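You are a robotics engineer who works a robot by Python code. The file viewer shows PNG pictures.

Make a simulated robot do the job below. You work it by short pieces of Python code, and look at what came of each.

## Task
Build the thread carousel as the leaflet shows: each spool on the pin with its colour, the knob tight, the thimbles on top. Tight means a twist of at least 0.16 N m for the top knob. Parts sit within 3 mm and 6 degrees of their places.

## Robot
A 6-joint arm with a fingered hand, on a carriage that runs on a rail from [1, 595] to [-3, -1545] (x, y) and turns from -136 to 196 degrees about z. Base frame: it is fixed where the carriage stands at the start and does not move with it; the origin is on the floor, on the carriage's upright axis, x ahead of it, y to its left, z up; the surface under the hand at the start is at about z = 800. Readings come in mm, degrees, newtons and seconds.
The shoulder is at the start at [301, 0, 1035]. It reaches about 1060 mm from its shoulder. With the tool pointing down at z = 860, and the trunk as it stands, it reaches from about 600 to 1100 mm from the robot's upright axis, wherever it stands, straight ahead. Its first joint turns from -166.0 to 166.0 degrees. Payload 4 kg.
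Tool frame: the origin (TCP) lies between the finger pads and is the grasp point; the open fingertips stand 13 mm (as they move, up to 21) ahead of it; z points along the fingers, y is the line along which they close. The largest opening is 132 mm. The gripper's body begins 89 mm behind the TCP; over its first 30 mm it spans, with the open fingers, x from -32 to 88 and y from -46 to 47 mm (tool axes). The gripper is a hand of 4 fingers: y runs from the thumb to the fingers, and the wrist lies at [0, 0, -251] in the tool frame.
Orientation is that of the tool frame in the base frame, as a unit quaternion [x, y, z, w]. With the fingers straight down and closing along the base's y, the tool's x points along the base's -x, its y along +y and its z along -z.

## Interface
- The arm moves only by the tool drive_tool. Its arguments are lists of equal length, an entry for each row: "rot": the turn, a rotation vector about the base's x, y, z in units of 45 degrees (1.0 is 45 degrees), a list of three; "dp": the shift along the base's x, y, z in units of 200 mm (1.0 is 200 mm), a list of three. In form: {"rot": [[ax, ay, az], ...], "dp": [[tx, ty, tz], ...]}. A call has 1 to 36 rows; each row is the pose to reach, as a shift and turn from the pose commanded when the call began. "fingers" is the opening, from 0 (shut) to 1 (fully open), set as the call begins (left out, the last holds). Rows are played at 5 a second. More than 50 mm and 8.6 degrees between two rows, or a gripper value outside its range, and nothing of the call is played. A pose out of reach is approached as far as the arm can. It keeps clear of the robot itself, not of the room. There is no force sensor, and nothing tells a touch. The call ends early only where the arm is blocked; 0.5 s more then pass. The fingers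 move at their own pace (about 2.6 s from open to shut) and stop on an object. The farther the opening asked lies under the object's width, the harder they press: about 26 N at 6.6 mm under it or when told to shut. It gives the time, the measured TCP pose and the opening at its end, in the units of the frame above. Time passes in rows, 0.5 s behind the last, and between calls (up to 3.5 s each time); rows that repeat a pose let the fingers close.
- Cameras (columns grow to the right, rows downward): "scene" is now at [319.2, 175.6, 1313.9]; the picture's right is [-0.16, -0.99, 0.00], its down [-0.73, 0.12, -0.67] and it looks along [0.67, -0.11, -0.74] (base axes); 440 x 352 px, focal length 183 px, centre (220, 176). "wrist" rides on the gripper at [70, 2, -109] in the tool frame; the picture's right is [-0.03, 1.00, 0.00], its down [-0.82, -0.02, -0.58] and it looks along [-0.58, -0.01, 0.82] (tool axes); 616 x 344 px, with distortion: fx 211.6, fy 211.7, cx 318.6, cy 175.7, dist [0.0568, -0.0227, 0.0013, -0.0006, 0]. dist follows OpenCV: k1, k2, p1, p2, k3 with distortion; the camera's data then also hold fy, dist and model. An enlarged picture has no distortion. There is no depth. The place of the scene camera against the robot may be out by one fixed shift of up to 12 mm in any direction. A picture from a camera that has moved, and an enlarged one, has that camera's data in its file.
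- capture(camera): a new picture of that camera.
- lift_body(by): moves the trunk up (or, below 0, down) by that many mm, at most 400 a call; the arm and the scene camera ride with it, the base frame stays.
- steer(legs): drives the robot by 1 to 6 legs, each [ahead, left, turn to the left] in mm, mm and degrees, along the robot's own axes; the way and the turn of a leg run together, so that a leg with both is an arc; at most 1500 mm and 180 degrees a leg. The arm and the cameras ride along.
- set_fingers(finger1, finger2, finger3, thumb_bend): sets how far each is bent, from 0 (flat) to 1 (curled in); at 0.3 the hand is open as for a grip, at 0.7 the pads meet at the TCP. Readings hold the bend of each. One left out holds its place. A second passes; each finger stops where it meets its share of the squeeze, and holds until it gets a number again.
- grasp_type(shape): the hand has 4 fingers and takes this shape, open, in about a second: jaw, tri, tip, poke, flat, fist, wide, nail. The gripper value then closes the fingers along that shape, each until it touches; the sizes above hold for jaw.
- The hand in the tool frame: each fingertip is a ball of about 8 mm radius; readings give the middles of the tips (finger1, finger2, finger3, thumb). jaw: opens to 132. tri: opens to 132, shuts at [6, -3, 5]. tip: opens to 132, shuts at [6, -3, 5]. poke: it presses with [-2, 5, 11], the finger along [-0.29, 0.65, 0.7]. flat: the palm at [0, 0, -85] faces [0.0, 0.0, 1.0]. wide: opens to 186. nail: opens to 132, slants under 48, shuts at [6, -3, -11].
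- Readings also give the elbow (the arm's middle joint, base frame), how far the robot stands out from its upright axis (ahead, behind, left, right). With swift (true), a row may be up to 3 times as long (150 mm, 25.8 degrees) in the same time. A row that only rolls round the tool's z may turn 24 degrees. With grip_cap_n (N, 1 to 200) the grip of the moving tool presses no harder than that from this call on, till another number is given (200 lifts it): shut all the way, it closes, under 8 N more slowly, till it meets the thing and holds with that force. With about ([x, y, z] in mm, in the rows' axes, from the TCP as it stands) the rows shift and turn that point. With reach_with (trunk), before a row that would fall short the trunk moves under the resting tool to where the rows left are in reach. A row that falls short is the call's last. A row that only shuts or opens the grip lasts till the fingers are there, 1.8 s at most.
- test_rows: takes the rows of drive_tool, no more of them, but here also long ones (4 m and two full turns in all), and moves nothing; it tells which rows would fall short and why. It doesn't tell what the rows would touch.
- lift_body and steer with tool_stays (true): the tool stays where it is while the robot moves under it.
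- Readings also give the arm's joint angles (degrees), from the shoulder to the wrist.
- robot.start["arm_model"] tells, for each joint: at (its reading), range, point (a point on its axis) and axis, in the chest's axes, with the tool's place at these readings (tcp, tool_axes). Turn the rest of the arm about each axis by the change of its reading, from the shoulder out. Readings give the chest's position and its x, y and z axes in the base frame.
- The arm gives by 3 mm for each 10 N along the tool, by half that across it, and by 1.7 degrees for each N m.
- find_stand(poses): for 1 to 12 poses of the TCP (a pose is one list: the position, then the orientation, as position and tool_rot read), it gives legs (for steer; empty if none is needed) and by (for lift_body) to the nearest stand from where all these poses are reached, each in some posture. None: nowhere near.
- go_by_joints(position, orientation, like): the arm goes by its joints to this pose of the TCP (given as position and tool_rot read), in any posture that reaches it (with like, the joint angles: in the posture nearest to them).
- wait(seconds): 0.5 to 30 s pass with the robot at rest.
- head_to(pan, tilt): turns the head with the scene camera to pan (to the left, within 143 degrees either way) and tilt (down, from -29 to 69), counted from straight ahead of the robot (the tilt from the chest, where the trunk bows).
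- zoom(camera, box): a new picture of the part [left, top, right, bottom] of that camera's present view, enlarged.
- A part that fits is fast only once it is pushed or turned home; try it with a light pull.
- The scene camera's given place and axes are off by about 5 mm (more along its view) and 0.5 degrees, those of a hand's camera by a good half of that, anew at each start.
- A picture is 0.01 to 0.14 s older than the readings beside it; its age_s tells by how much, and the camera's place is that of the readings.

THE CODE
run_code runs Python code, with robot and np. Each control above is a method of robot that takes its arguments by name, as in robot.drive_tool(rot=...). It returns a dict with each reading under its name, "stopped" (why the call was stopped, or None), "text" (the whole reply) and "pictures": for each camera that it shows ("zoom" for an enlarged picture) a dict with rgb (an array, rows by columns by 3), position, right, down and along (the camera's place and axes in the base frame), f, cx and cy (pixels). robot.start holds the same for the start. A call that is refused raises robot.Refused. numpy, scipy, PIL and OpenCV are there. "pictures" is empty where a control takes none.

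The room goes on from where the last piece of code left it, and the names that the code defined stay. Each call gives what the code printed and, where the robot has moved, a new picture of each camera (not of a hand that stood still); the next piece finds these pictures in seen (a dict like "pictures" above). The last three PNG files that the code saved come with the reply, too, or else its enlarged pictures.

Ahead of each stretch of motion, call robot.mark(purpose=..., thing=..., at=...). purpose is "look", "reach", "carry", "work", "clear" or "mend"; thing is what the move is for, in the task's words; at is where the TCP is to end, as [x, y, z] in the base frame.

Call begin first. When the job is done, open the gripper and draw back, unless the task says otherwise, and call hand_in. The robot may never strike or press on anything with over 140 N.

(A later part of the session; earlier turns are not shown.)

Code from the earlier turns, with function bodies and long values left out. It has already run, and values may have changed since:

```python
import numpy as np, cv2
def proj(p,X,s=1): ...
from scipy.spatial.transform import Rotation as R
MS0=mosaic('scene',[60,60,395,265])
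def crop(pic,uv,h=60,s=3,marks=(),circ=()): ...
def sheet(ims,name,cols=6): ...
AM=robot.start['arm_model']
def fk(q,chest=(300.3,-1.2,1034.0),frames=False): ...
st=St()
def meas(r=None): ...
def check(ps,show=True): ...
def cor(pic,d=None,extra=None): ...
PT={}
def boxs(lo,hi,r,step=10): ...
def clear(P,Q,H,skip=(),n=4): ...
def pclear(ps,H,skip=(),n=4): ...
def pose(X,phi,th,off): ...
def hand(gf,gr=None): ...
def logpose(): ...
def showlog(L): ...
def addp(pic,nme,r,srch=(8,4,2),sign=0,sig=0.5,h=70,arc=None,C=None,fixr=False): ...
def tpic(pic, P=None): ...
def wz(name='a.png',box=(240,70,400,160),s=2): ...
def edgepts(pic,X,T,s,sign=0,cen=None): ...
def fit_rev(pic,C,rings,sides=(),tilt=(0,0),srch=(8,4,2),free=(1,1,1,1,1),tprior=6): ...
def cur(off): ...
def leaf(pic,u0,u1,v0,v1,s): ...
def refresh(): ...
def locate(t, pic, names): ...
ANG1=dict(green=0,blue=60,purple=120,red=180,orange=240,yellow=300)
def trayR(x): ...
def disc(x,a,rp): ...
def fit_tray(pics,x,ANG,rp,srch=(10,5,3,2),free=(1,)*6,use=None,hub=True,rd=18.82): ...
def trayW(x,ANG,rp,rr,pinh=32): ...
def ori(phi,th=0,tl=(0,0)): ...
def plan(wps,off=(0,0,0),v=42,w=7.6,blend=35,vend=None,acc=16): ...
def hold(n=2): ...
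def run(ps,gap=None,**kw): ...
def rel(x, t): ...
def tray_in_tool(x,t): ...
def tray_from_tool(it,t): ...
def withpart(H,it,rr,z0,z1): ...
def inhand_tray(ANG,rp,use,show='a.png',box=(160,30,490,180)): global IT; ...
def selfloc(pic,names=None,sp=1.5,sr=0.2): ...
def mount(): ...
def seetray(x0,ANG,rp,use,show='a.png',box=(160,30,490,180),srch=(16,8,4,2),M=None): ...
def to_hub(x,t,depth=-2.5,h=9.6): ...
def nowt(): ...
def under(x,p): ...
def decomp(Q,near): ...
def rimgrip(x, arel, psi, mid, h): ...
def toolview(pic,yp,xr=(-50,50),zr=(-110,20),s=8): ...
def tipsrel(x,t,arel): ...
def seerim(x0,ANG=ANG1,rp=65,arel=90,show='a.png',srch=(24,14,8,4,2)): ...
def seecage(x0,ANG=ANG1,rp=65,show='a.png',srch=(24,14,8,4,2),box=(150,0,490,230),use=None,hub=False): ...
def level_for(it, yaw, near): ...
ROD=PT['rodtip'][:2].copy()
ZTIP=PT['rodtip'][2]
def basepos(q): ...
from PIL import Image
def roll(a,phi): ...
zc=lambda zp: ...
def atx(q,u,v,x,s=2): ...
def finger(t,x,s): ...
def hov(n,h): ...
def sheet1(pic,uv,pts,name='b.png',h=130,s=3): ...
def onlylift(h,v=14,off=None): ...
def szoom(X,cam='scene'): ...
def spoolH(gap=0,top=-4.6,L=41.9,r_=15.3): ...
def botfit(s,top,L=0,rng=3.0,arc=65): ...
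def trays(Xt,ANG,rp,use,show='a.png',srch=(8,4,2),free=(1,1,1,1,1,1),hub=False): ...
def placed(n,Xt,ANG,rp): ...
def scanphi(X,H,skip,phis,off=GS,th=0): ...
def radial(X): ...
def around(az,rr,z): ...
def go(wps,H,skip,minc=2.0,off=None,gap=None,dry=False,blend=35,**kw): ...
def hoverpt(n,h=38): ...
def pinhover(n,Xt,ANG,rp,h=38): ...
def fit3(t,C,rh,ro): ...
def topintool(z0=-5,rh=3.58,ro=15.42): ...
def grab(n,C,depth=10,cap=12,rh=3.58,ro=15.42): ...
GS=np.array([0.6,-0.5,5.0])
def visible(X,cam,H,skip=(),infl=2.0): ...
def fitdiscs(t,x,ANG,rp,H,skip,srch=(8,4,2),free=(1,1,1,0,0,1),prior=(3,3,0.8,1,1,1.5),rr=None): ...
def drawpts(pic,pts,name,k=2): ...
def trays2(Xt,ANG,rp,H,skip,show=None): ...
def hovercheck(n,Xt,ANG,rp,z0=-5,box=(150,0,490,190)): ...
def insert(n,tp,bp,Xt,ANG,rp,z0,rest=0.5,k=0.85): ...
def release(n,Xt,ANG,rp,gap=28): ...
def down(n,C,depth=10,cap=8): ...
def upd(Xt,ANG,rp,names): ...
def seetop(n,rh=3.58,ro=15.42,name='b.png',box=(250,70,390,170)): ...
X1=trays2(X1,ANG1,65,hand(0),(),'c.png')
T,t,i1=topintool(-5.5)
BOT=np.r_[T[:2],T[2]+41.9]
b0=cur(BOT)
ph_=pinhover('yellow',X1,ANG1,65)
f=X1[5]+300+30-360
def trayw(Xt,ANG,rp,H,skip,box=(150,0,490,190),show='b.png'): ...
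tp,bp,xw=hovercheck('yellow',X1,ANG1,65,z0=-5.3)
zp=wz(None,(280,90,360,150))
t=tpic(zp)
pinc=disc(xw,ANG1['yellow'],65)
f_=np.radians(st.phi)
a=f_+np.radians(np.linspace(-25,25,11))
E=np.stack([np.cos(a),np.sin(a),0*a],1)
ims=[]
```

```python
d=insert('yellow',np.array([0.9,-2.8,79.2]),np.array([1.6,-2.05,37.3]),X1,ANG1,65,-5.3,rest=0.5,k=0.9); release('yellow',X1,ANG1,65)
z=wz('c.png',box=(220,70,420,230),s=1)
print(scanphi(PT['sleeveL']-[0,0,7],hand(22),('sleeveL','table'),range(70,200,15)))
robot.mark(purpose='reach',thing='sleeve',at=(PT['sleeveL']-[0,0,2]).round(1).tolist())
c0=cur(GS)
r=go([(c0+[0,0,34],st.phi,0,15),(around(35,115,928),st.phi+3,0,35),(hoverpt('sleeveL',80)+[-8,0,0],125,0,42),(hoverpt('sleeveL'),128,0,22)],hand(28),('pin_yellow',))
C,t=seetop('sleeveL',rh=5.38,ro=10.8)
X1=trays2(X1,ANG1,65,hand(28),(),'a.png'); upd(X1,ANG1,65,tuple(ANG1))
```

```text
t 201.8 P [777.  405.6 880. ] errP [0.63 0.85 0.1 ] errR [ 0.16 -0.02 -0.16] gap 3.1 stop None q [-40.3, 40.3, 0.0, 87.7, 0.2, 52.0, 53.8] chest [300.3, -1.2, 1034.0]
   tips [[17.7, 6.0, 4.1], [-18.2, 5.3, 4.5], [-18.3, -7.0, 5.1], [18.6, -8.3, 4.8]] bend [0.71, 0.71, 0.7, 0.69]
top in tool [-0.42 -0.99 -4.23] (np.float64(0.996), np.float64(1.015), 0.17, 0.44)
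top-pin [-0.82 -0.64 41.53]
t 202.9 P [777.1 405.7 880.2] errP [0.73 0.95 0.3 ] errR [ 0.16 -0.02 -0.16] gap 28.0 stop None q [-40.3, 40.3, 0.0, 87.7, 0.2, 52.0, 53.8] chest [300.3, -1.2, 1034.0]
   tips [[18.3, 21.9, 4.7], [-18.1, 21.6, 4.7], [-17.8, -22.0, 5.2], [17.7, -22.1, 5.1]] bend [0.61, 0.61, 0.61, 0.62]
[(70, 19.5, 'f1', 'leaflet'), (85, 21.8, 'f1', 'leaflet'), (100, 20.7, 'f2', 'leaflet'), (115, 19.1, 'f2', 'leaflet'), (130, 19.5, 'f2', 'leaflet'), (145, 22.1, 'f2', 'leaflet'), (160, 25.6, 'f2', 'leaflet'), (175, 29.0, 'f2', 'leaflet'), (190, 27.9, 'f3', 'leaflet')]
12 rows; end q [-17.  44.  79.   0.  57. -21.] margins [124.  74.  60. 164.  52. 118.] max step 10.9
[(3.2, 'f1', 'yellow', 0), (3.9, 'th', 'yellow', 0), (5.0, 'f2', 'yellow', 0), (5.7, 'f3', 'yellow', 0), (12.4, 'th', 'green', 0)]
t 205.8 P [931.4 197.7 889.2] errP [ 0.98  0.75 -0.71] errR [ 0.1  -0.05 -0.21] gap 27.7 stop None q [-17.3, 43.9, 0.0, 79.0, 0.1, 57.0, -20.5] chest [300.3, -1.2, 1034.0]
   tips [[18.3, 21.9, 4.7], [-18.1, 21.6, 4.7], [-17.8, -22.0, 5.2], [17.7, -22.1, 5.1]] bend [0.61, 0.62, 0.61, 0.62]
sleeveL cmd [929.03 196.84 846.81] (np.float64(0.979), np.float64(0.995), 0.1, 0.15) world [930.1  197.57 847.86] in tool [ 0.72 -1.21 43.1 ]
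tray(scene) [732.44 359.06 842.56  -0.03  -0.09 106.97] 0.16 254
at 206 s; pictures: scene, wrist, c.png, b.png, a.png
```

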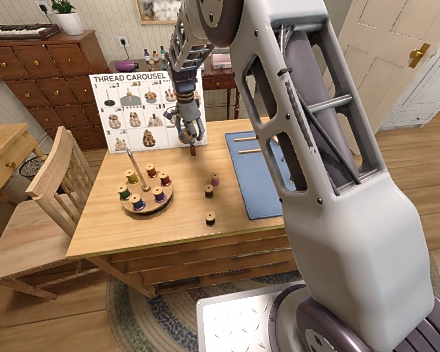

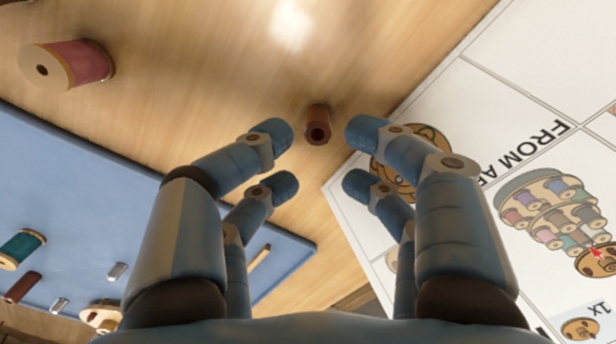

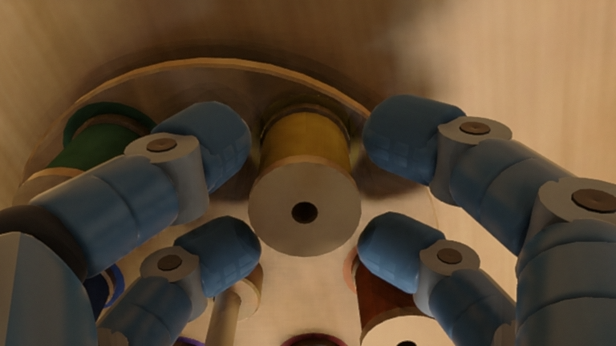

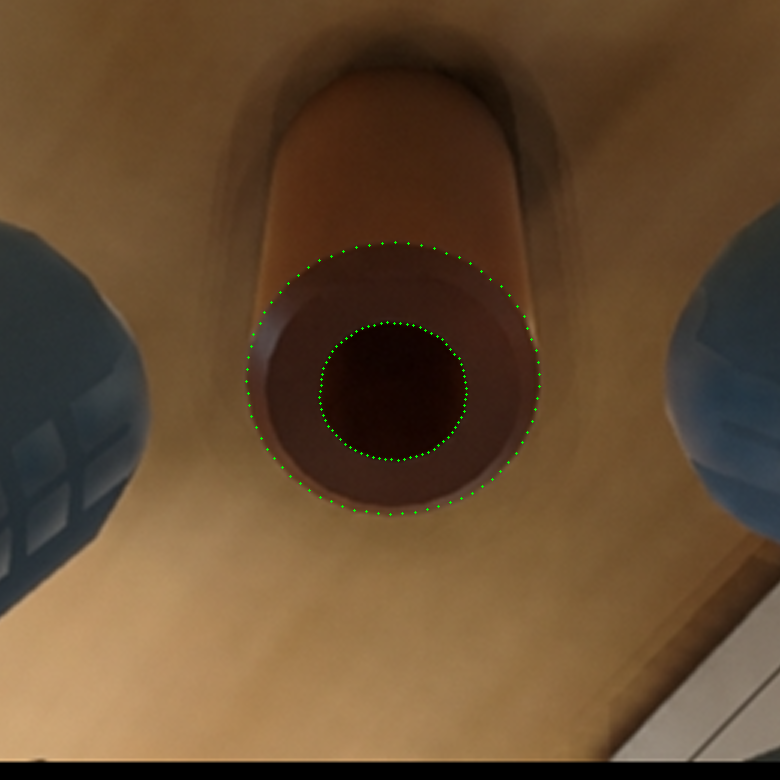

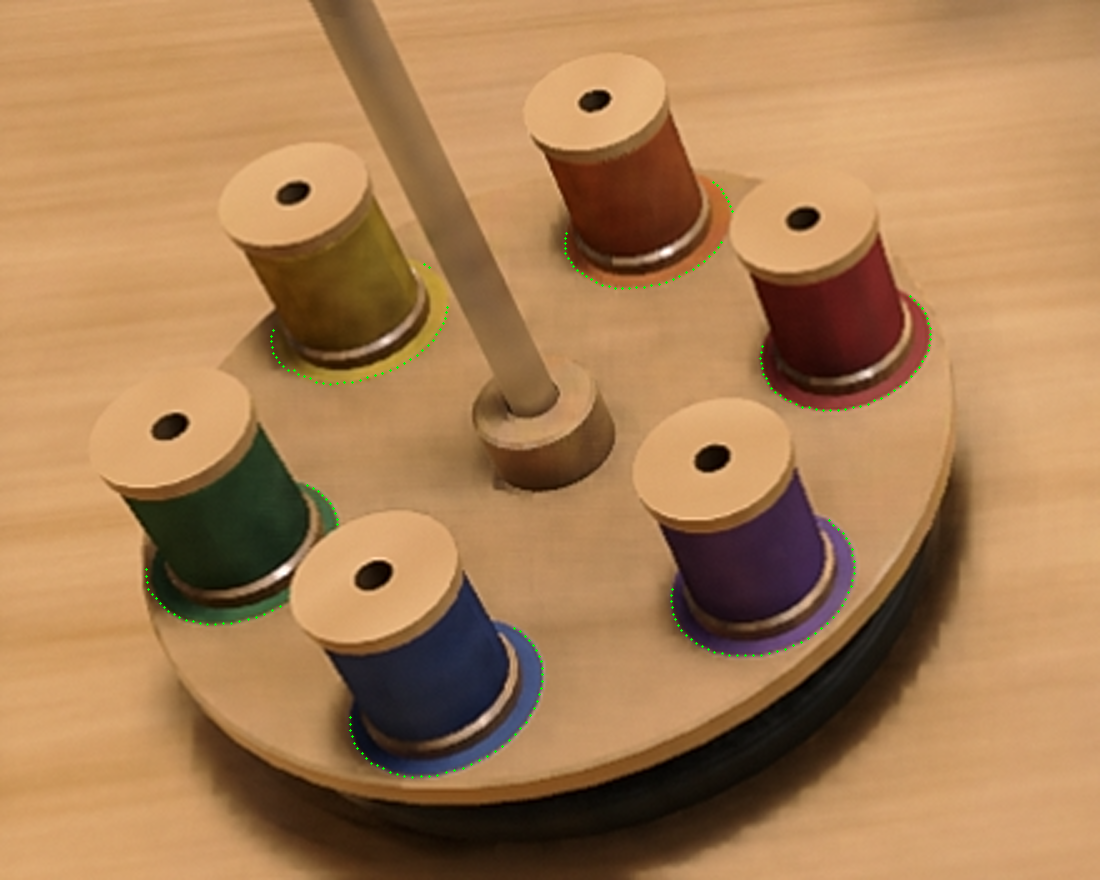

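```python
ph=st.phi; GS=np.array([0.2,0.0,5.0])
r=run(plan([(C+[0,0,14],ph,0,20),(C+[0,0,-9],ph,0,12)],off=GS,blend=12,acc=10),gap=18)
C2,t=seetop('sleeveL',rh=5.48,ro=10.8,box=(240,90,400,230),name=None); T=t['Qt'].inv().apply(C2-st.P)
e=np.hypot(*(T[:2]-GS[:2])); assert e<3
p=plan([(np.r_[cur(GS)[:2]+0.8*(C2[:2]-cur(GS)[:2]),cur(GS)[2]],ph,0)],off=GS)[-1:] if e>1.0 else hold(1)
robot.mark(purpose='carry',thing='sleeve',at=[732,359,900])
r=run(p*6,gap=0,grip_cap_n=24)
T,t,i1=topintool(T[2],rh=5.48,ro=10.8)
Image.fromarray(i1).save('a.png')
```

```text
t 207.0 P [929.5 197.5 844.2] errP [0.34 0.82 1.39] errR [ 0.05 -0.15 -0.31] gap 17.7 stop None q [-17.3, 47.1, 0.0, 80.8, 0.1, 52.1, -20.4] chest [300.4, -1.2, 1034.0]
   tips [[17.5, 16.2, 5.0], [-18.2, 16.3, 5.1], [-18.0, -16.8, 4.7], [17.6, -16.6, 4.9]] bend [0.65, 0.65, 0.65, 0.65]
sleeveL cmd [929.45 196.52 846.01] (np.float64(1.002), np.float64(1.007), 0.09, 0.18) world [930.76 197.32 846.7 ] in tool [-0.3   0.14 -3.2 ]
t 208.9 P [929.4 197.5 844.4] errP [0.24 0.82 1.59] errR [ 0.05 -0.15 -0.31] gap 0.0 stop None q [-17.3, 47.0, 0.0, 80.8, 0.1, 52.1, -20.4] chest [300.3, -1.2, 1034.0]
   tips [[17.8, 6.1, 5.2], [-18.1, 4.7, 4.0], [-17.4, -4.8, 5.1], [17.4, -2.4, 4.9]] bend [0.71, 0.71, 0.72, 0.7]
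top in tool [ 0.3   0.74 -3.55] (np.float64(0.992), np.float64(0.998), 0.26, 0.27)
at 209 s; pictures: scene, wrist, a.png
```

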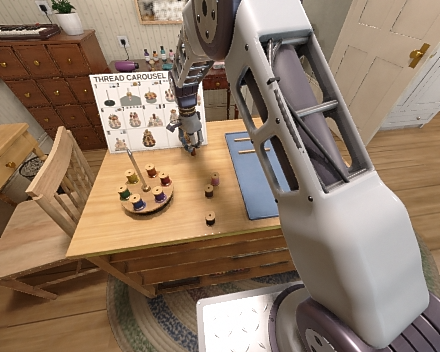

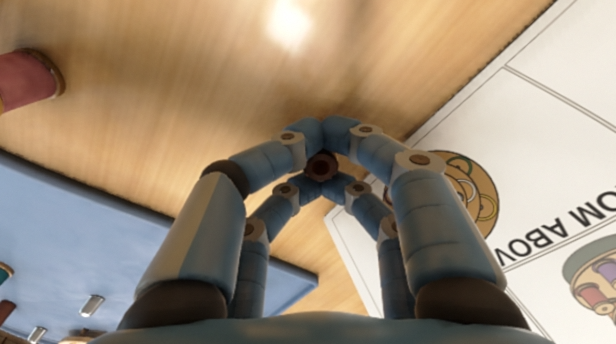

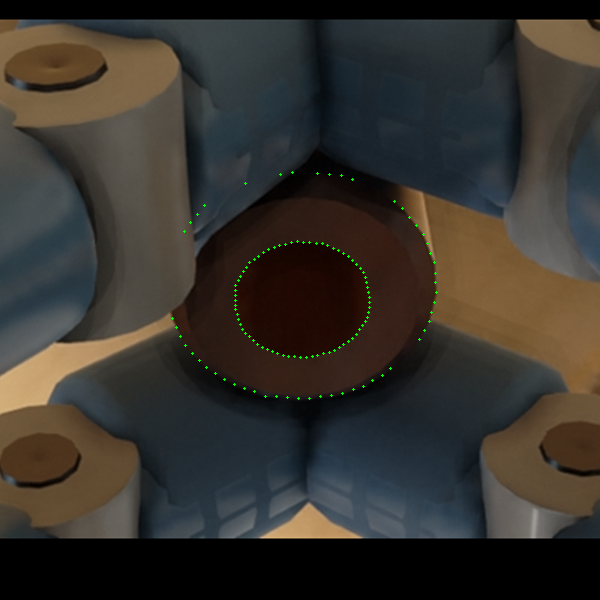

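```python
r=run(onlylift(10,v=6))
T2,t,i1=topintool(T[2],rh=5.48,ro=10.8)
s=szoom(cur(GS)-[0,0,20]); sheet([i1,crop(s,proj(cor(s),cur(GS)-[0,0,20])[0],75,4)],'a.png')
```

```text
t 209.6 P [930.4 195.9 853. ] errP [ 1.24 -0.78  0.19] errR [ 0.05 -0.15 -0.31] gap 0.0 stop None q [-17.3, 46.3, 0.0, 80.6, 0.1, 53.0, -20.4] chest [300.3, -1.2, 1034.0]
   tips [[17.8, 6.1, 5.2], [-18.1, 4.7, 4.0], [-17.4, -4.8, 5.1], [17.4, -2.4, 4.9]] bend [0.71, 0.71, 0.72, 0.7]
top in tool [ 7.4   1.55 -8.17] (np.float64(0.662), np.float64(1.054), 0.64, 0.82)
at 210 s; pictures: scene, wrist, a.png
```

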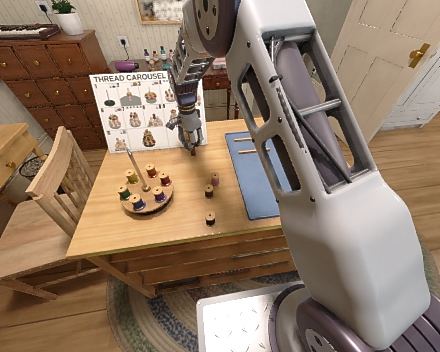

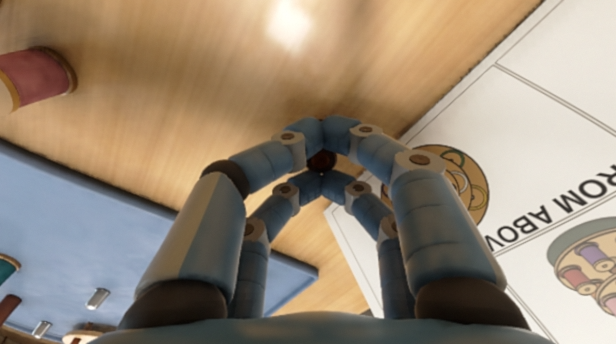

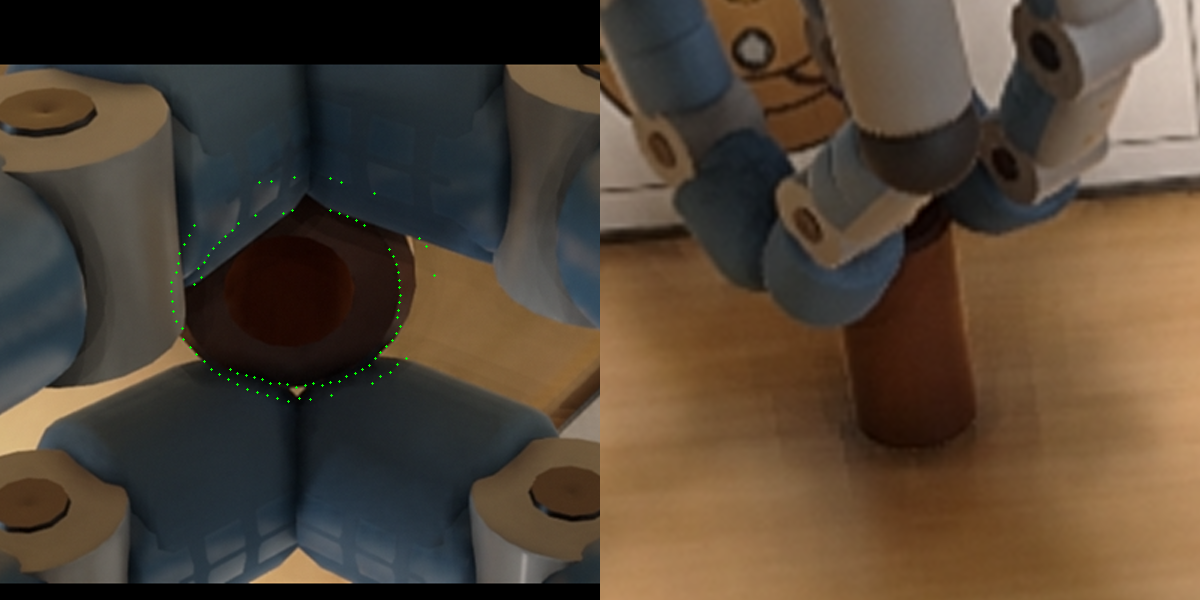

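```python
Pm,Qm=meas(); s=szoom(Pm+Qm.apply([30,0,-90])); q=cor(s)
def tp_(p): return proj(q,Pm+Qm.apply(p))
mk=[tp_([[x_,2,z_] for x_ in range(20,100,10) for z_ in range(-140,-79,10)])]
rod=[tp_([[18+np.sin(np.radians(16))*l,0,5-np.cos(np.radians(16))*l] for l in range(0,118,2)])]
im=crop(s,tp_([45,0,-105])[0],70,7,mk)
im2=crop(s,tp_([45,0,-105])[0],70,7,rod)
sheet([im,im2],'a.png')
print(Qm.inv().apply(q['position']-Pm))
```

```text
[ 355.45989528 -489.55961616 -470.74419329]
at 210 s; pictures: a.png
```

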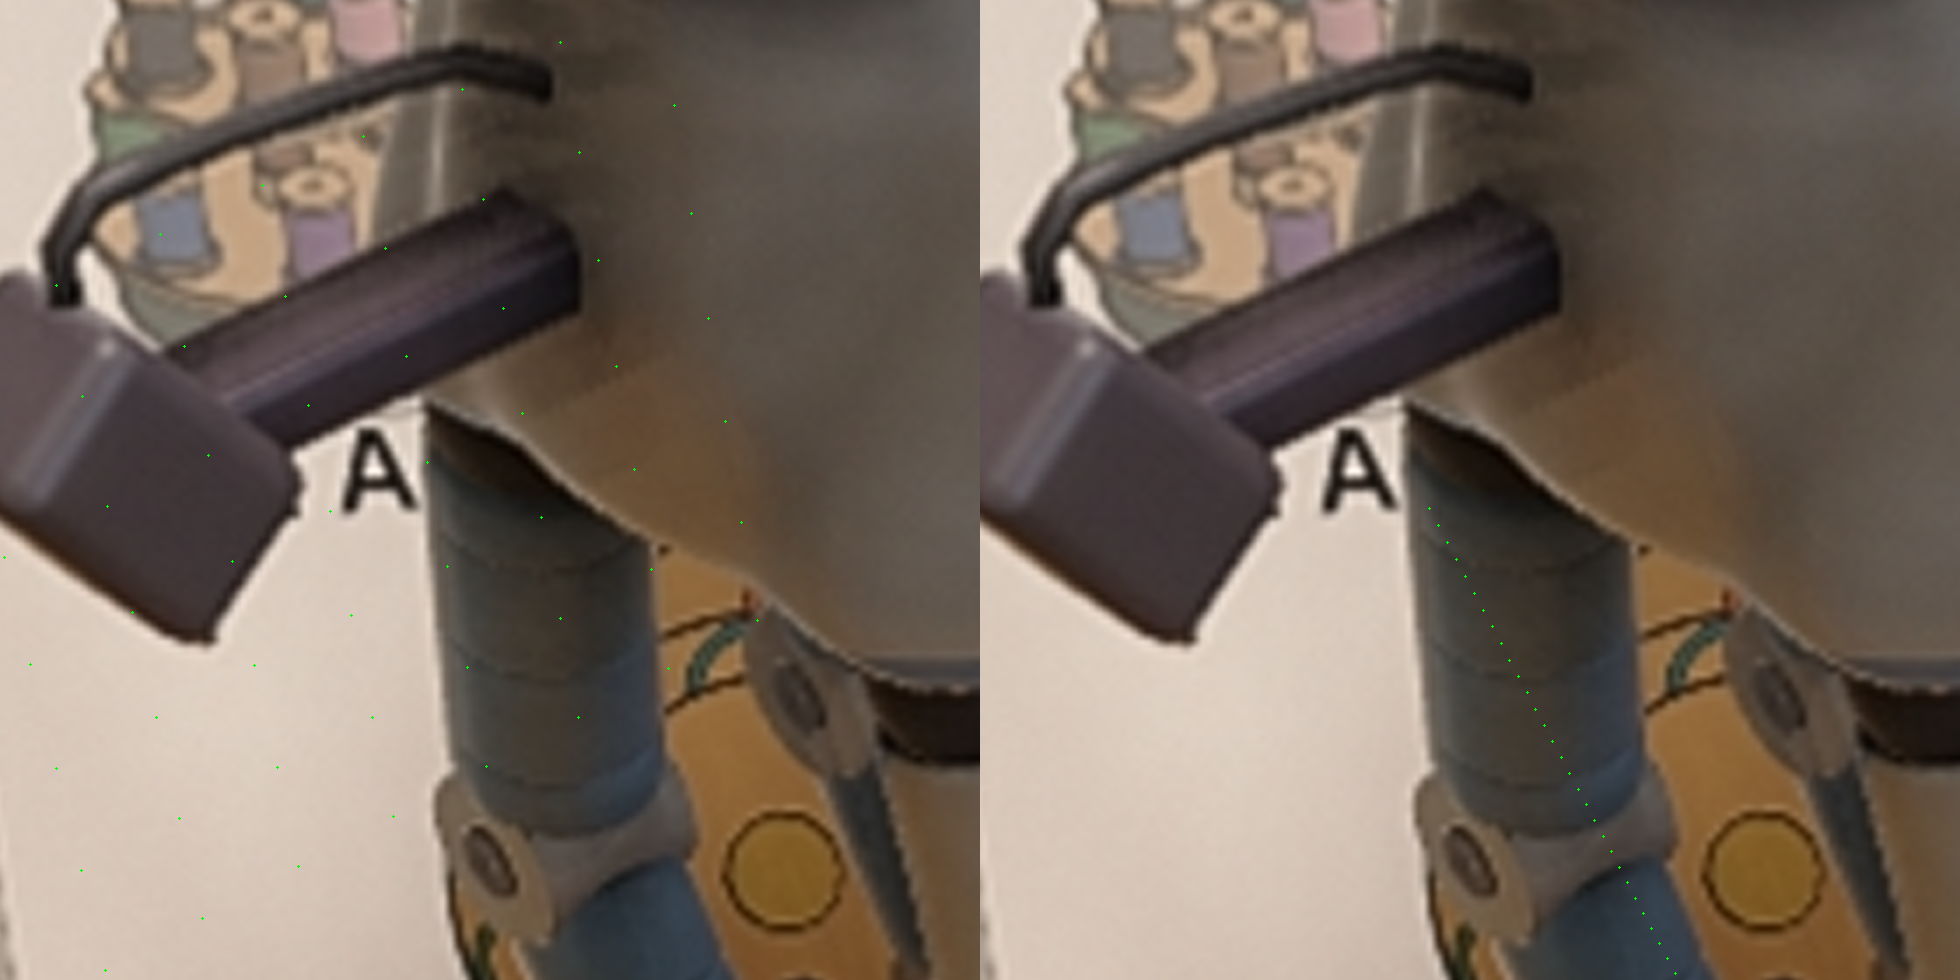

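```python
PN=np.array([18.1,0,5.0]); Cs=C2+st.Q.apply([0.6,0.6,0])
robot.mark(purpose='mend',thing='sleeve',at=(Cs+[7,-17,-8]).round(1).tolist())
ps=hold(3)+plan([(Cs+[0,0,-8],114,-16,14)],off=PN,acc=8)
check(ps); print(pclear(ps,hand(34),skip=('sleeveL',)))
r=run(ps,gap=34)
C3,t=seetop('sleeveL',rh=5.48,ro=10.8,box=(260,80,380,200),name='a.png'); print(t['Qt'].inv().apply(C3-[0,0,8]-st.P))
```

```text
10 rows; end q [-10.  50.  77.  18.  58. -24.] margins [147.  68.  66. 146.  57. 148.] max step 4.5
[(2.6, 'f2', 'leaflet', 9), (18.0, 'f2', 'table', 9), (18.0, 'f3', 'table', 9), (19.8, 'f1', 'leaflet', 9)]
t 212.7 P [938.3 180.1 838.3] errP [ 1.11 -0.11  0.47] errR [-0.13 -0.02 -0.03] gap 33.3 stop None q [-10.0, 50.3, 0.0, 76.8, 18.3, 58.2, -24.4] chest [300.4, -1.2, 1034.0]
   tips [[18.7, 25.1, 4.9], [-17.8, 25.3, 4.7], [-18.8, -25.0, 5.1], [17.5, -26.0, 4.2]] bend [0.6, 0.6, 0.6, 0.6]
sleeveL cmd [930.25 195.77 846.61] (np.float64(1.002), np.float64(1.001), 0.12, 0.16) world [931.54 197.17 846.54] in tool [18.8  -0.01 -3.74]
[16.59253503  0.00421263  3.94617098]
at 213 s; pictures: scene, wrist, a.png
```

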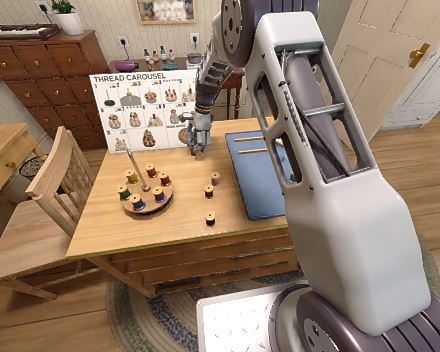

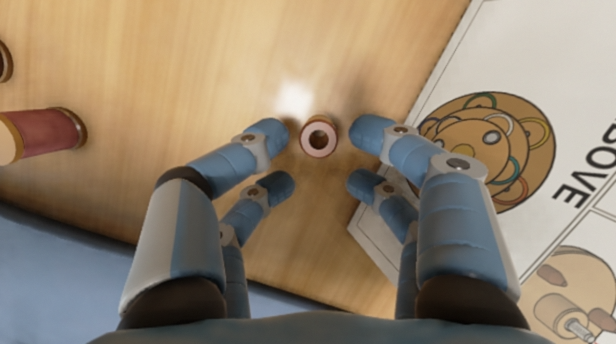

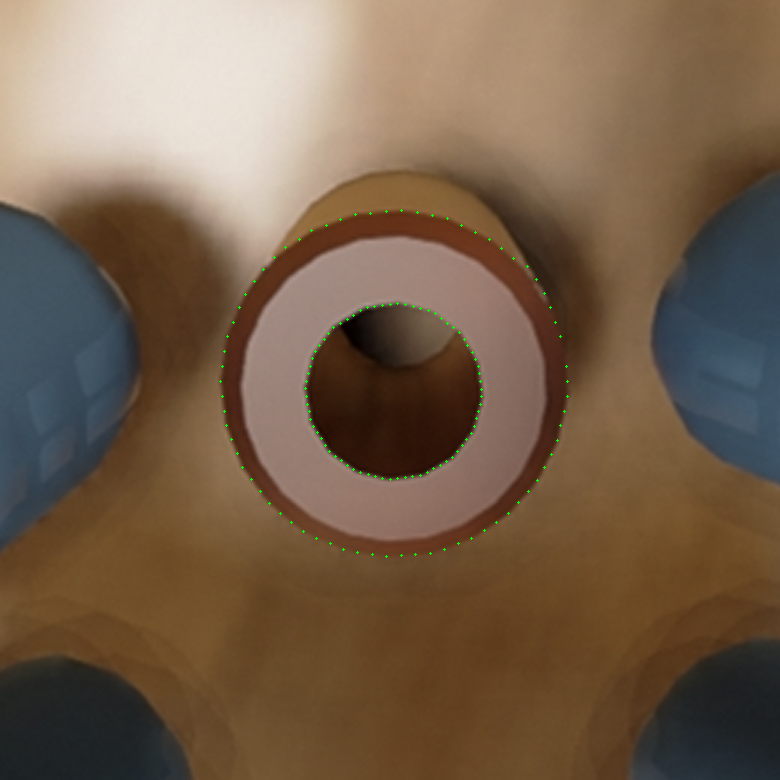

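```python
def axis_at(C,t,z=5.0):
    a=t['Qt'].inv().apply(C-st.P); d=t['Qt'].inv().apply([0,0,-1.]); return a+d*(z-a[2])/d[2]
def nudge(e):
    d=st.Q.apply([e[0],e[1],0]); d[2]=0; d=d*np.hypot(e[0],e[1])/max(np.linalg.norm(d),1e-9)
    return [(st.P+d,st.Q,st.phi,st.th,st.tl)]
A=axis_at(C3,t); print(A)
r=run(nudge(A-[18.15,0,0]),gap=27)
C3,t=seetop('sleeveL',rh=5.48,ro=10.8,box=(260,80,380,200),name='a.png'); A=axis_at(C3,t); print(A)
```

```text
[16.29050599  0.00567402  5.        ]
t 213.3 P [938.9 179.1 837.9] errP [0.95 0.59 0.07] errR [-0.13 -0.02 -0.03] gap 26.2 stop None q [-9.9, 50.3, 0.0, 76.8, 18.3, 58.3, -24.6] chest [300.3, -1.2, 1034.0]
   tips [[17.8, 17.3, 4.0], [-17.9, 17.3, 3.9], [-17.9, -16.7, 3.0], [18.1, -18.9, 4.6]] bend [0.65, 0.65, 0.65, 0.62]
sleeveL cmd [929.99 195.41 846.58] (np.float64(1.001), np.float64(1.001), 0.14, 0.16) world [930.65 196.41 846.66] in tool [20.36 -0.4  -3.29]
[17.99222866 -0.39286985  5.        ]
at 213 s; pictures: scene, wrist, a.png
```

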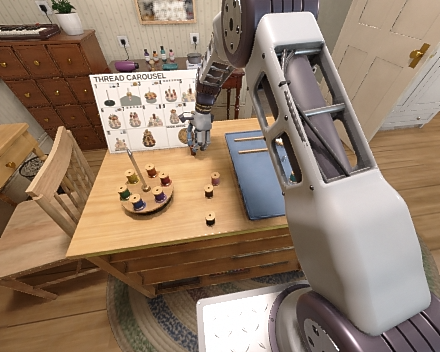

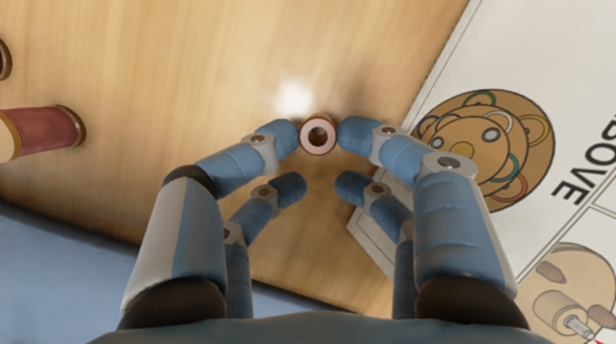

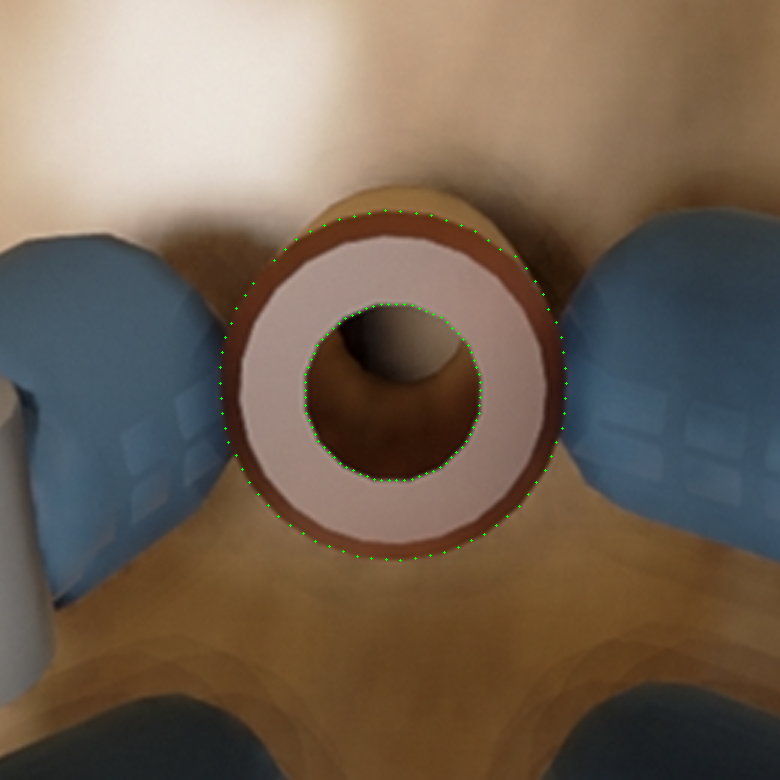

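```python
s=szoom(np.array([960,170,860.])); q=cor(s)
c=np.array([960,170,860.]); q0=cor(MS0)
a=crop(s,proj(q,c)[0],130,4); b=crop(MS0,proj(q0,c)[0],130,4)
sheet([a,b],'a.png'); print(q0['position'],q['position'],q0['along'],q['along'],q0['f'],q['f'])
z=wz('b.png',box=(300,100,500,300),s=1)
```

```text
[ 324.4149093   177.45105955 1322.10783078] [ 324.4149093   177.45105955 1322.10783078] [ 0.66295669 -0.10438933 -0.74134425] [ 0.66295669 -0.10438933 -0.74134425] 1098.6 1103.6
at 213 s; pictures: b.png
```

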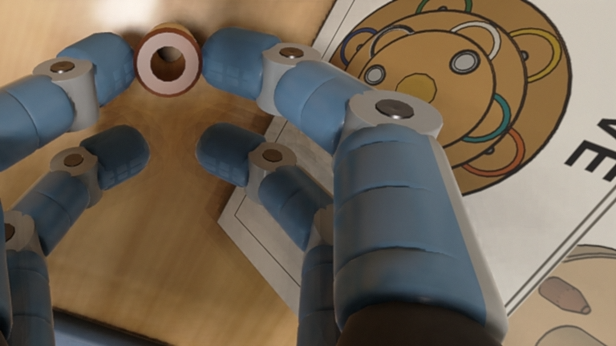

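View /tmp/a.png

```text
The path /tmp/a.png does not exist. Please provide a valid path.
```

```python
import os; print(os.getcwd())
sheet([a,b],'c.png')
```

```text
/workdir/runs/start0
at 213 s; pictures: none, as the robot has not moved
```

View /workdir/runs/start0/c.png

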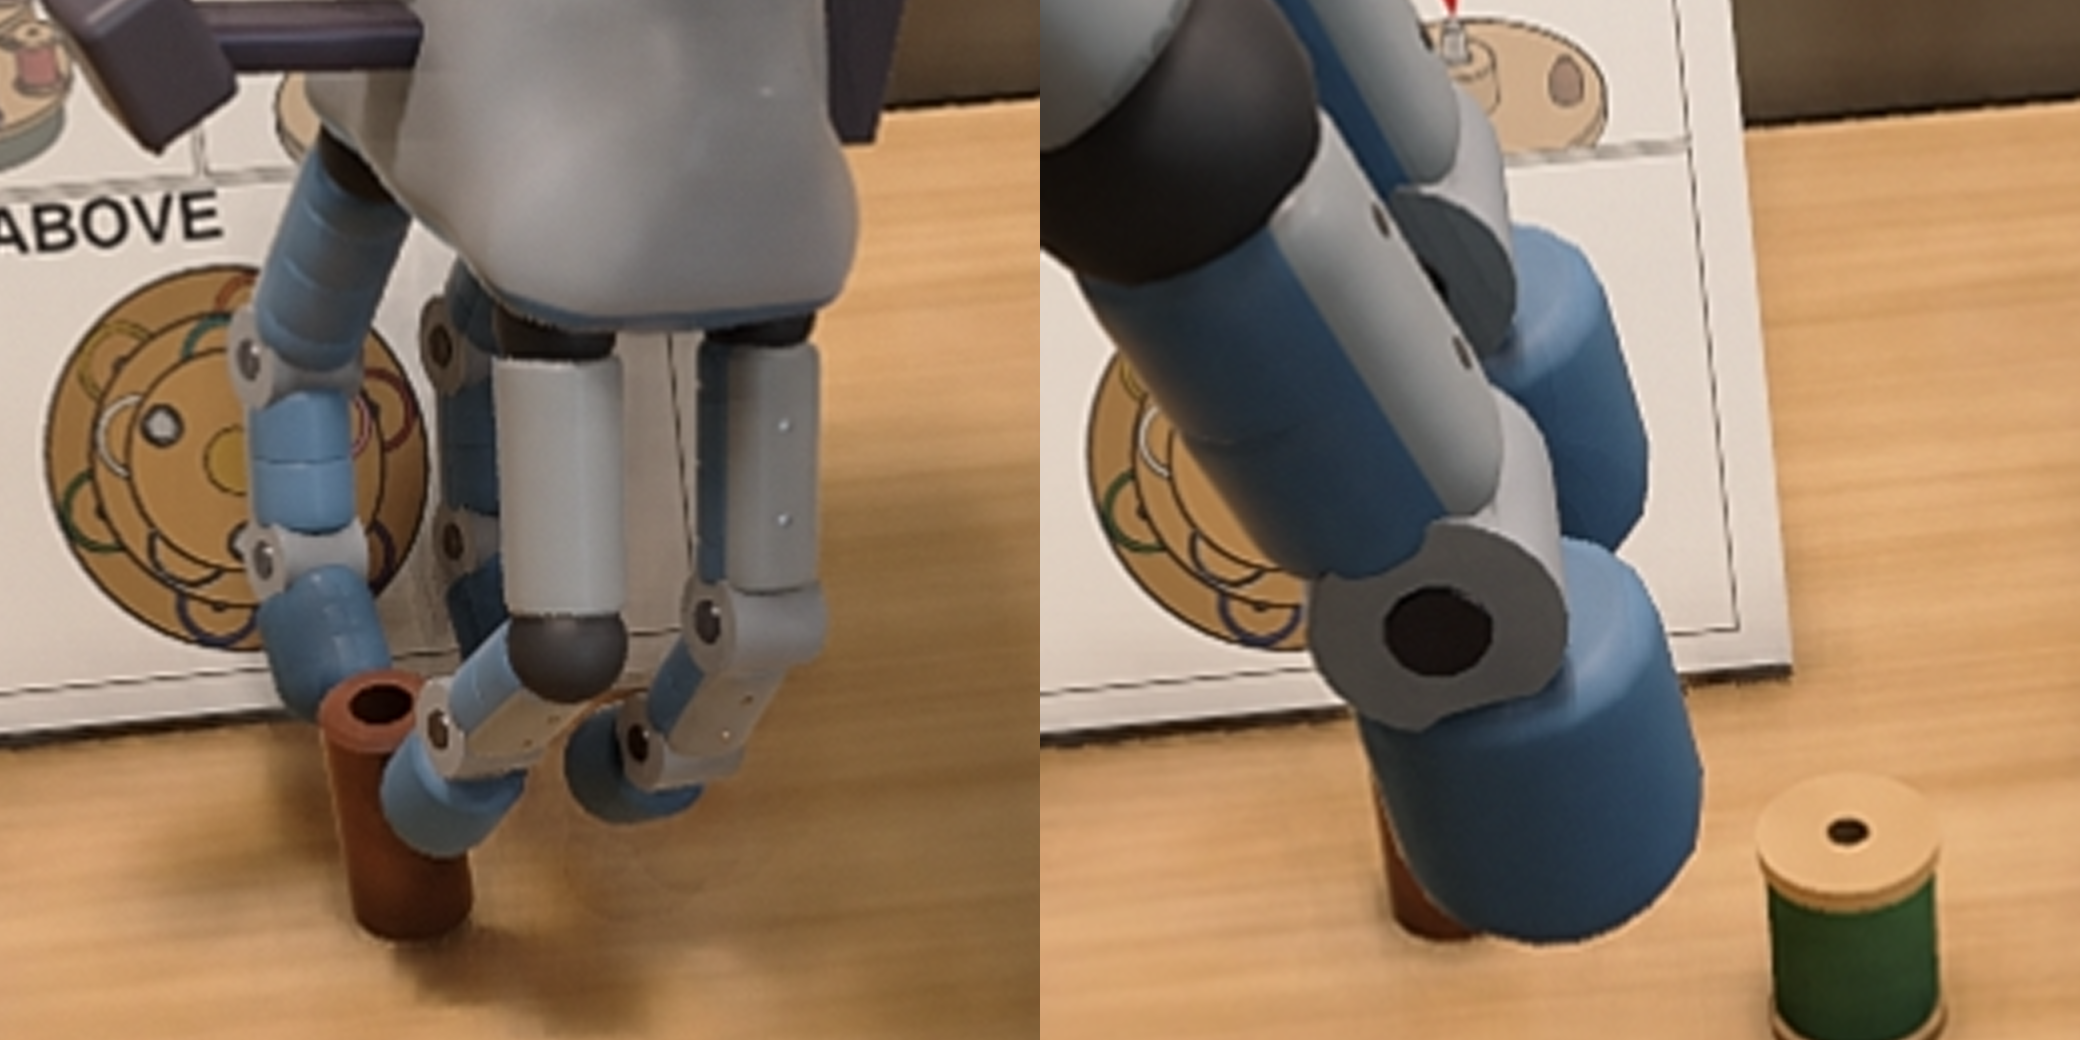

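```python
robot.mark(purpose='carry',thing='sleeve',at=[737,342,896])
def pinchlook(name='a.png',z0=-3.3):
    zp=wz(None,(270,95,370,175)); t=tpic(zp); C=st.P+t['Qt'].apply([20.3,-0.3,z0])
    C,info,pts=fit3(t,C,5.48,10.8); Tt=t['Qt'].inv().apply(C-st.P)
    print('top in tool',Tt.round(2),info)
    if name: sheet1(zp,proj(t,C)[0],np.vstack(pts),name,h=170,s=2.5)
    return Tt,t
r=run(hold(4),gap=13,grip_cap_n=5)
Tt,t=pinchlook()
r=run(plan([(cur(PN)+[-3,0,14],st.phi,st.th,8)],off=PN,acc=8))
Tt,t=pinchlook('b.png')
```

```text
t 214.8 P [939.  179.  837.8] errP [ 1.05  0.49 -0.03] errR [-0.2  -0.12 -0.04] gap 15.8 stop None q [-9.8, 50.3, 0.0, 76.8, 18.3, 58.3, -24.6] chest [300.4, -1.2, 1034.0]
   tips [[18.5, 15.0, 5.1], [-17.7, 7.0, 2.7], [-17.3, -7.3, 1.9], [18.3, -16.3, 4.1]] bend [0.65, 0.71, 0.71, 0.64]
top in tool [20.48 -0.09 -3.88] (np.float64(0.993), np.float64(0.995), 0.22, 0.27)
t 215.8 P [936.1 179.2 851.4] errP [ 1.15  0.69 -0.43] errR [-0.12 -0.03  0.07] gap 15.7 stop None q [-9.9, 49.0, 0.0, 77.0, 18.0, 59.2, -24.2] chest [300.4, -1.2, 1034.0]
   tips [[18.5, 15.0, 5.1], [-17.7, 7.0, 2.7], [-17.3, -7.3, 1.9], [18.3, -16.3, 4.1]] bend [0.65, 0.71, 0.71, 0.64]
top in tool [20.46 -0.12 -3.81] (np.float64(0.993), np.float64(0.996), 0.21, 0.28)
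at 216 s; pictures: scene, wrist, a.png, b.png
```

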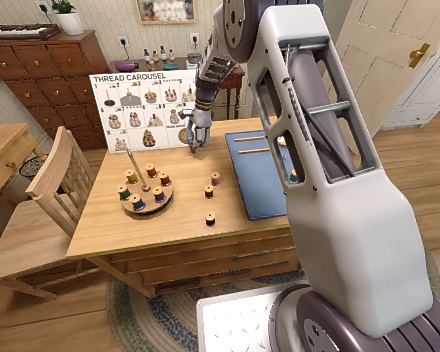

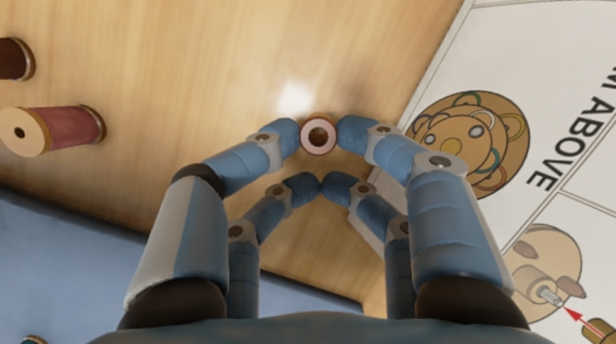

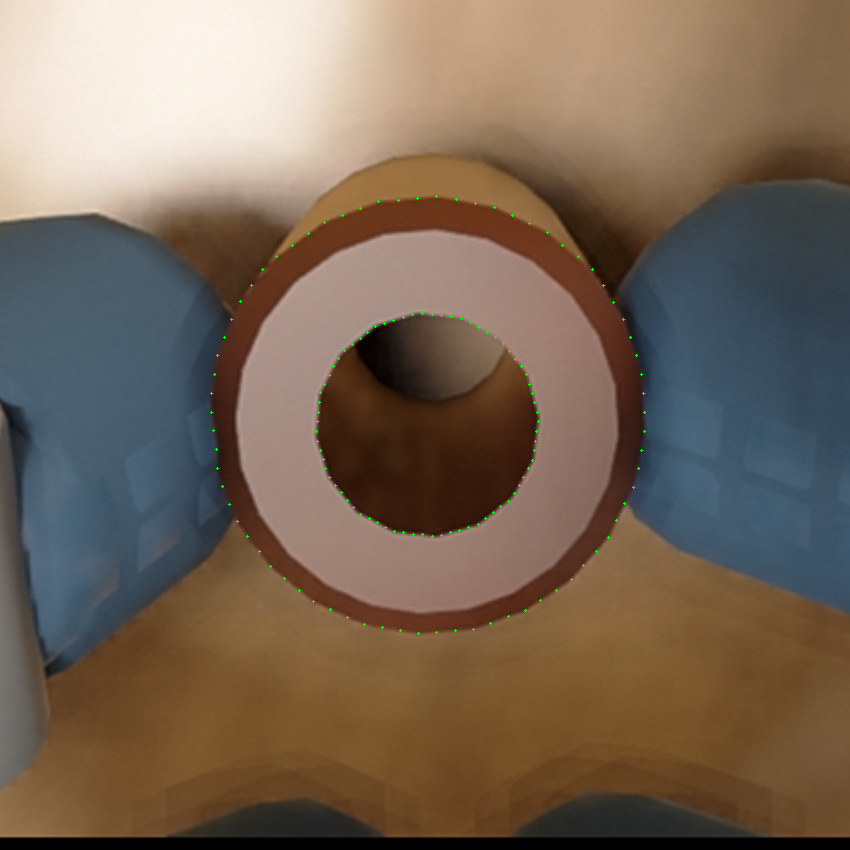

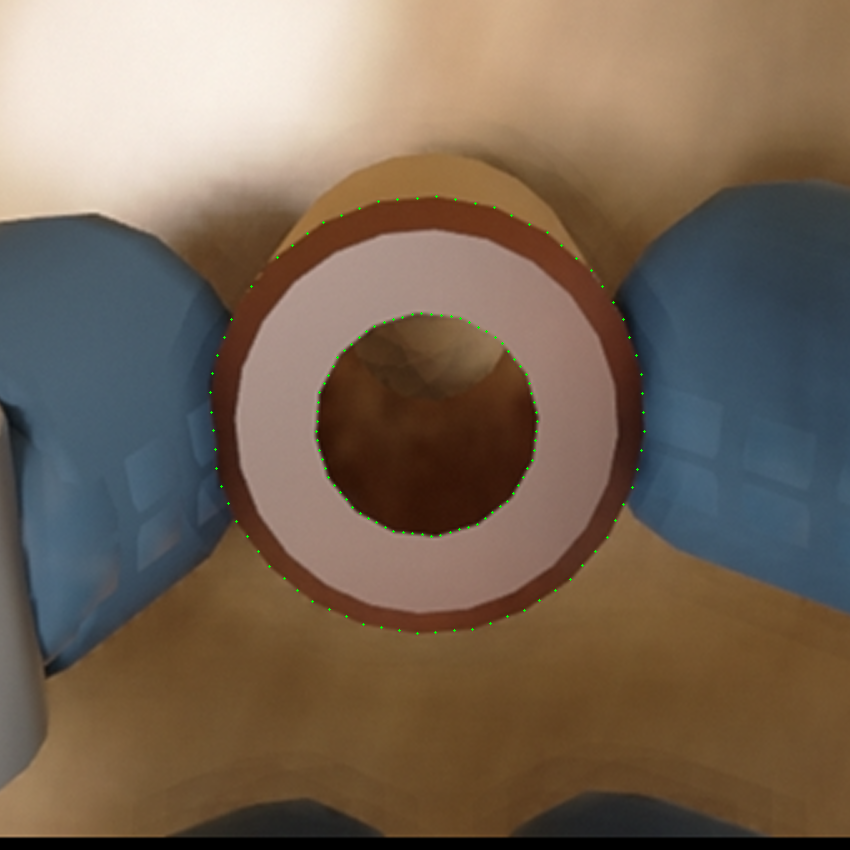

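```python
def sleevefit(top0,tilt0=(0,0),name='b.png'):
    zp=wz(None,(270,95,370,175)); t=tpic(zp); top=st.P+t['Qt'].apply(top0)
    top,info,pts=fit3(t,top,5.48,10.8)
    C_,tl_,e,p,mp=fit_rev(t,top,[(5.48,-45.4,125,235,0),(10.8,-44.1,-35,35,0)],tilt=tilt0,free=(0,0,0,1,1),srch=(10,5,3),tprior=20)
    bot=top+R.from_rotvec(np.radians([*tl_,0])).apply([0,0,-45.4])
    if name: sheet1(zp,proj(t,top)[0],np.vstack(pts+[mp]),name,h=170,s=2.5)
    Tt=t['Qt'].inv().apply(top-st.P); Tb=t['Qt'].inv().apply(bot-st.P)
    print('top',Tt.round(2),'bottom',Tb.round(2),'tilt',tl_.round(2),e)
    return Tt,Tb,tl_,t
Tt,Tb,tl_,t=sleevefit(Tt)
def partH(gap,Tt,Tb,r_,rear=None):
    H=hand(gap,rear); H['part']=np.array([np.r_[Tt+(Tb-Tt)*u,r_] for u in np.linspace(r_/45,1-r_/45,5)]); return H
b0=cur(Tb); tgt=np.r_[ROD,ZTIP+7]-1.3*radial(np.r_[ROD,0])
r=go([(b0+[-12,4,90],113,-16,35),(np.r_[790,310,1035],109,-16),(tgt+[6,-5,14],107,-16,25),(tgt,107,-16,12)],partH(15,Tt,Tb,10.8,-2),('sleeveL',),off=Tb)
Tt,Tb,tl_,t=sleevefit(Tt)
s=szoom(np.r_[ROD,ZTIP+15]); Image.fromarray(crop(s,proj(cor(s),np.r_[ROD,ZTIP+15])[0],100,5)).save('a.png')
```

```text
top [20.46 -0.12 -3.82] bottom [ 8.18 -0.27 39.89] tilt [0.17 0.2 ] 0.28
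Traceback (most recent call last):
  File "code11", line 63, in check
    q,e=ik(p[0],p[1],q); Qs.append(q.copy())
        ~~^^^^^^^^^^^^^
  File "code11", line 19, in ik
    s=least_squares(res,q[JI],method='lm'); q[JI]=s.x
  File "code11", line 17, in res
    qq=q.copy(); qq[JI]=x; p,r=fk(qq)
                               ~~^^^^
  File "code11", line 10, in fk
    Rj=R.from_rotvec(ax*np.radians(q[j]-q0[j])).as_matrix()
                                        ~~^^^
KeyError: 0
at 216 s; pictures: b.png
```

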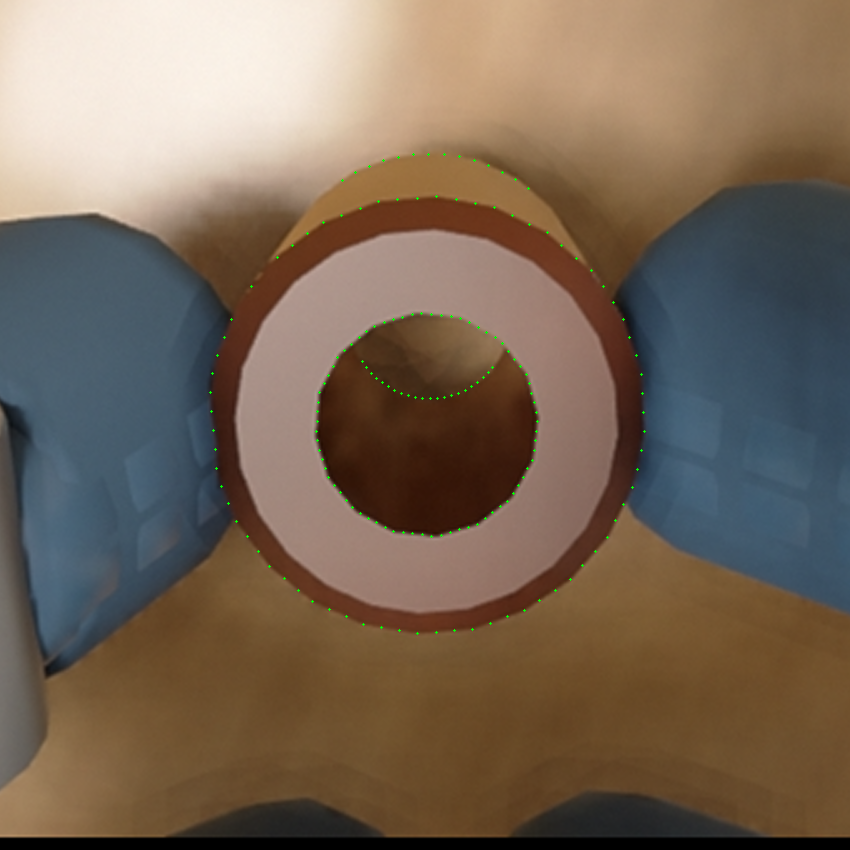

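```python
q0=np.array(AM['at']); print(fk(np.array(st.r['joint angles']))[0],st.P)
r=go([(b0+[-12,4,90],113,-16,35),(np.r_[790,310,1035],109,-16),(tgt+[6,-5,14],107,-16,25),(tgt,107,-16,12)],partH(15,Tt,Tb,10.8,-2),('sleeveL',),off=Tb)
Tt,Tb,tl_,t=sleevefit(Tt)
s=szoom(np.r_[ROD,ZTIP+15]); Image.fromarray(crop(s,proj(cor(s),np.r_[ROD,ZTIP+15])[0],100,5)).save('a.png')
```

```text
[936.45132953 177.5539799  851.47324727] [934.95376315 178.51229334 851.82912982]
13 rows; end q [-31.  19.  96.  18.  62.   6.] margins [133.  70.  51. 146.  47. 148.] max step 3.8
[(7.1, 'part', 'rod', 38), (18.8, 'part', 'table', 0), (21.3, 'f2', 'leaflet', 0), (33.7, 'body', 'leaflet', 0), (34.8, 'f1', 'leaflet', 0)]
t 218.7 P [ 737.1  340.6 1057.5] errP [0.05 0.25 1.68] errR [0.18 0.17 0.11] gap 15.7 stop None q [-30.9, 19.0, 0.0, 96.2, 17.9, 62.1, 5.7] chest [300.3, -1.2, 1034.0]
   tips [[18.5, 15.0, 5.1], [-17.7, 7.0, 2.7], [-17.3, -7.3, 1.9], [18.3, -16.3, 4.1]] bend [0.65, 0.71, 0.71, 0.64]
top [20.46 -0.11 -3.77] bottom [ 8.17 -0.3  39.94] tilt [0.47 0.43] 0.37
at 219 s; pictures: scene, wrist, b.png, a.png
```

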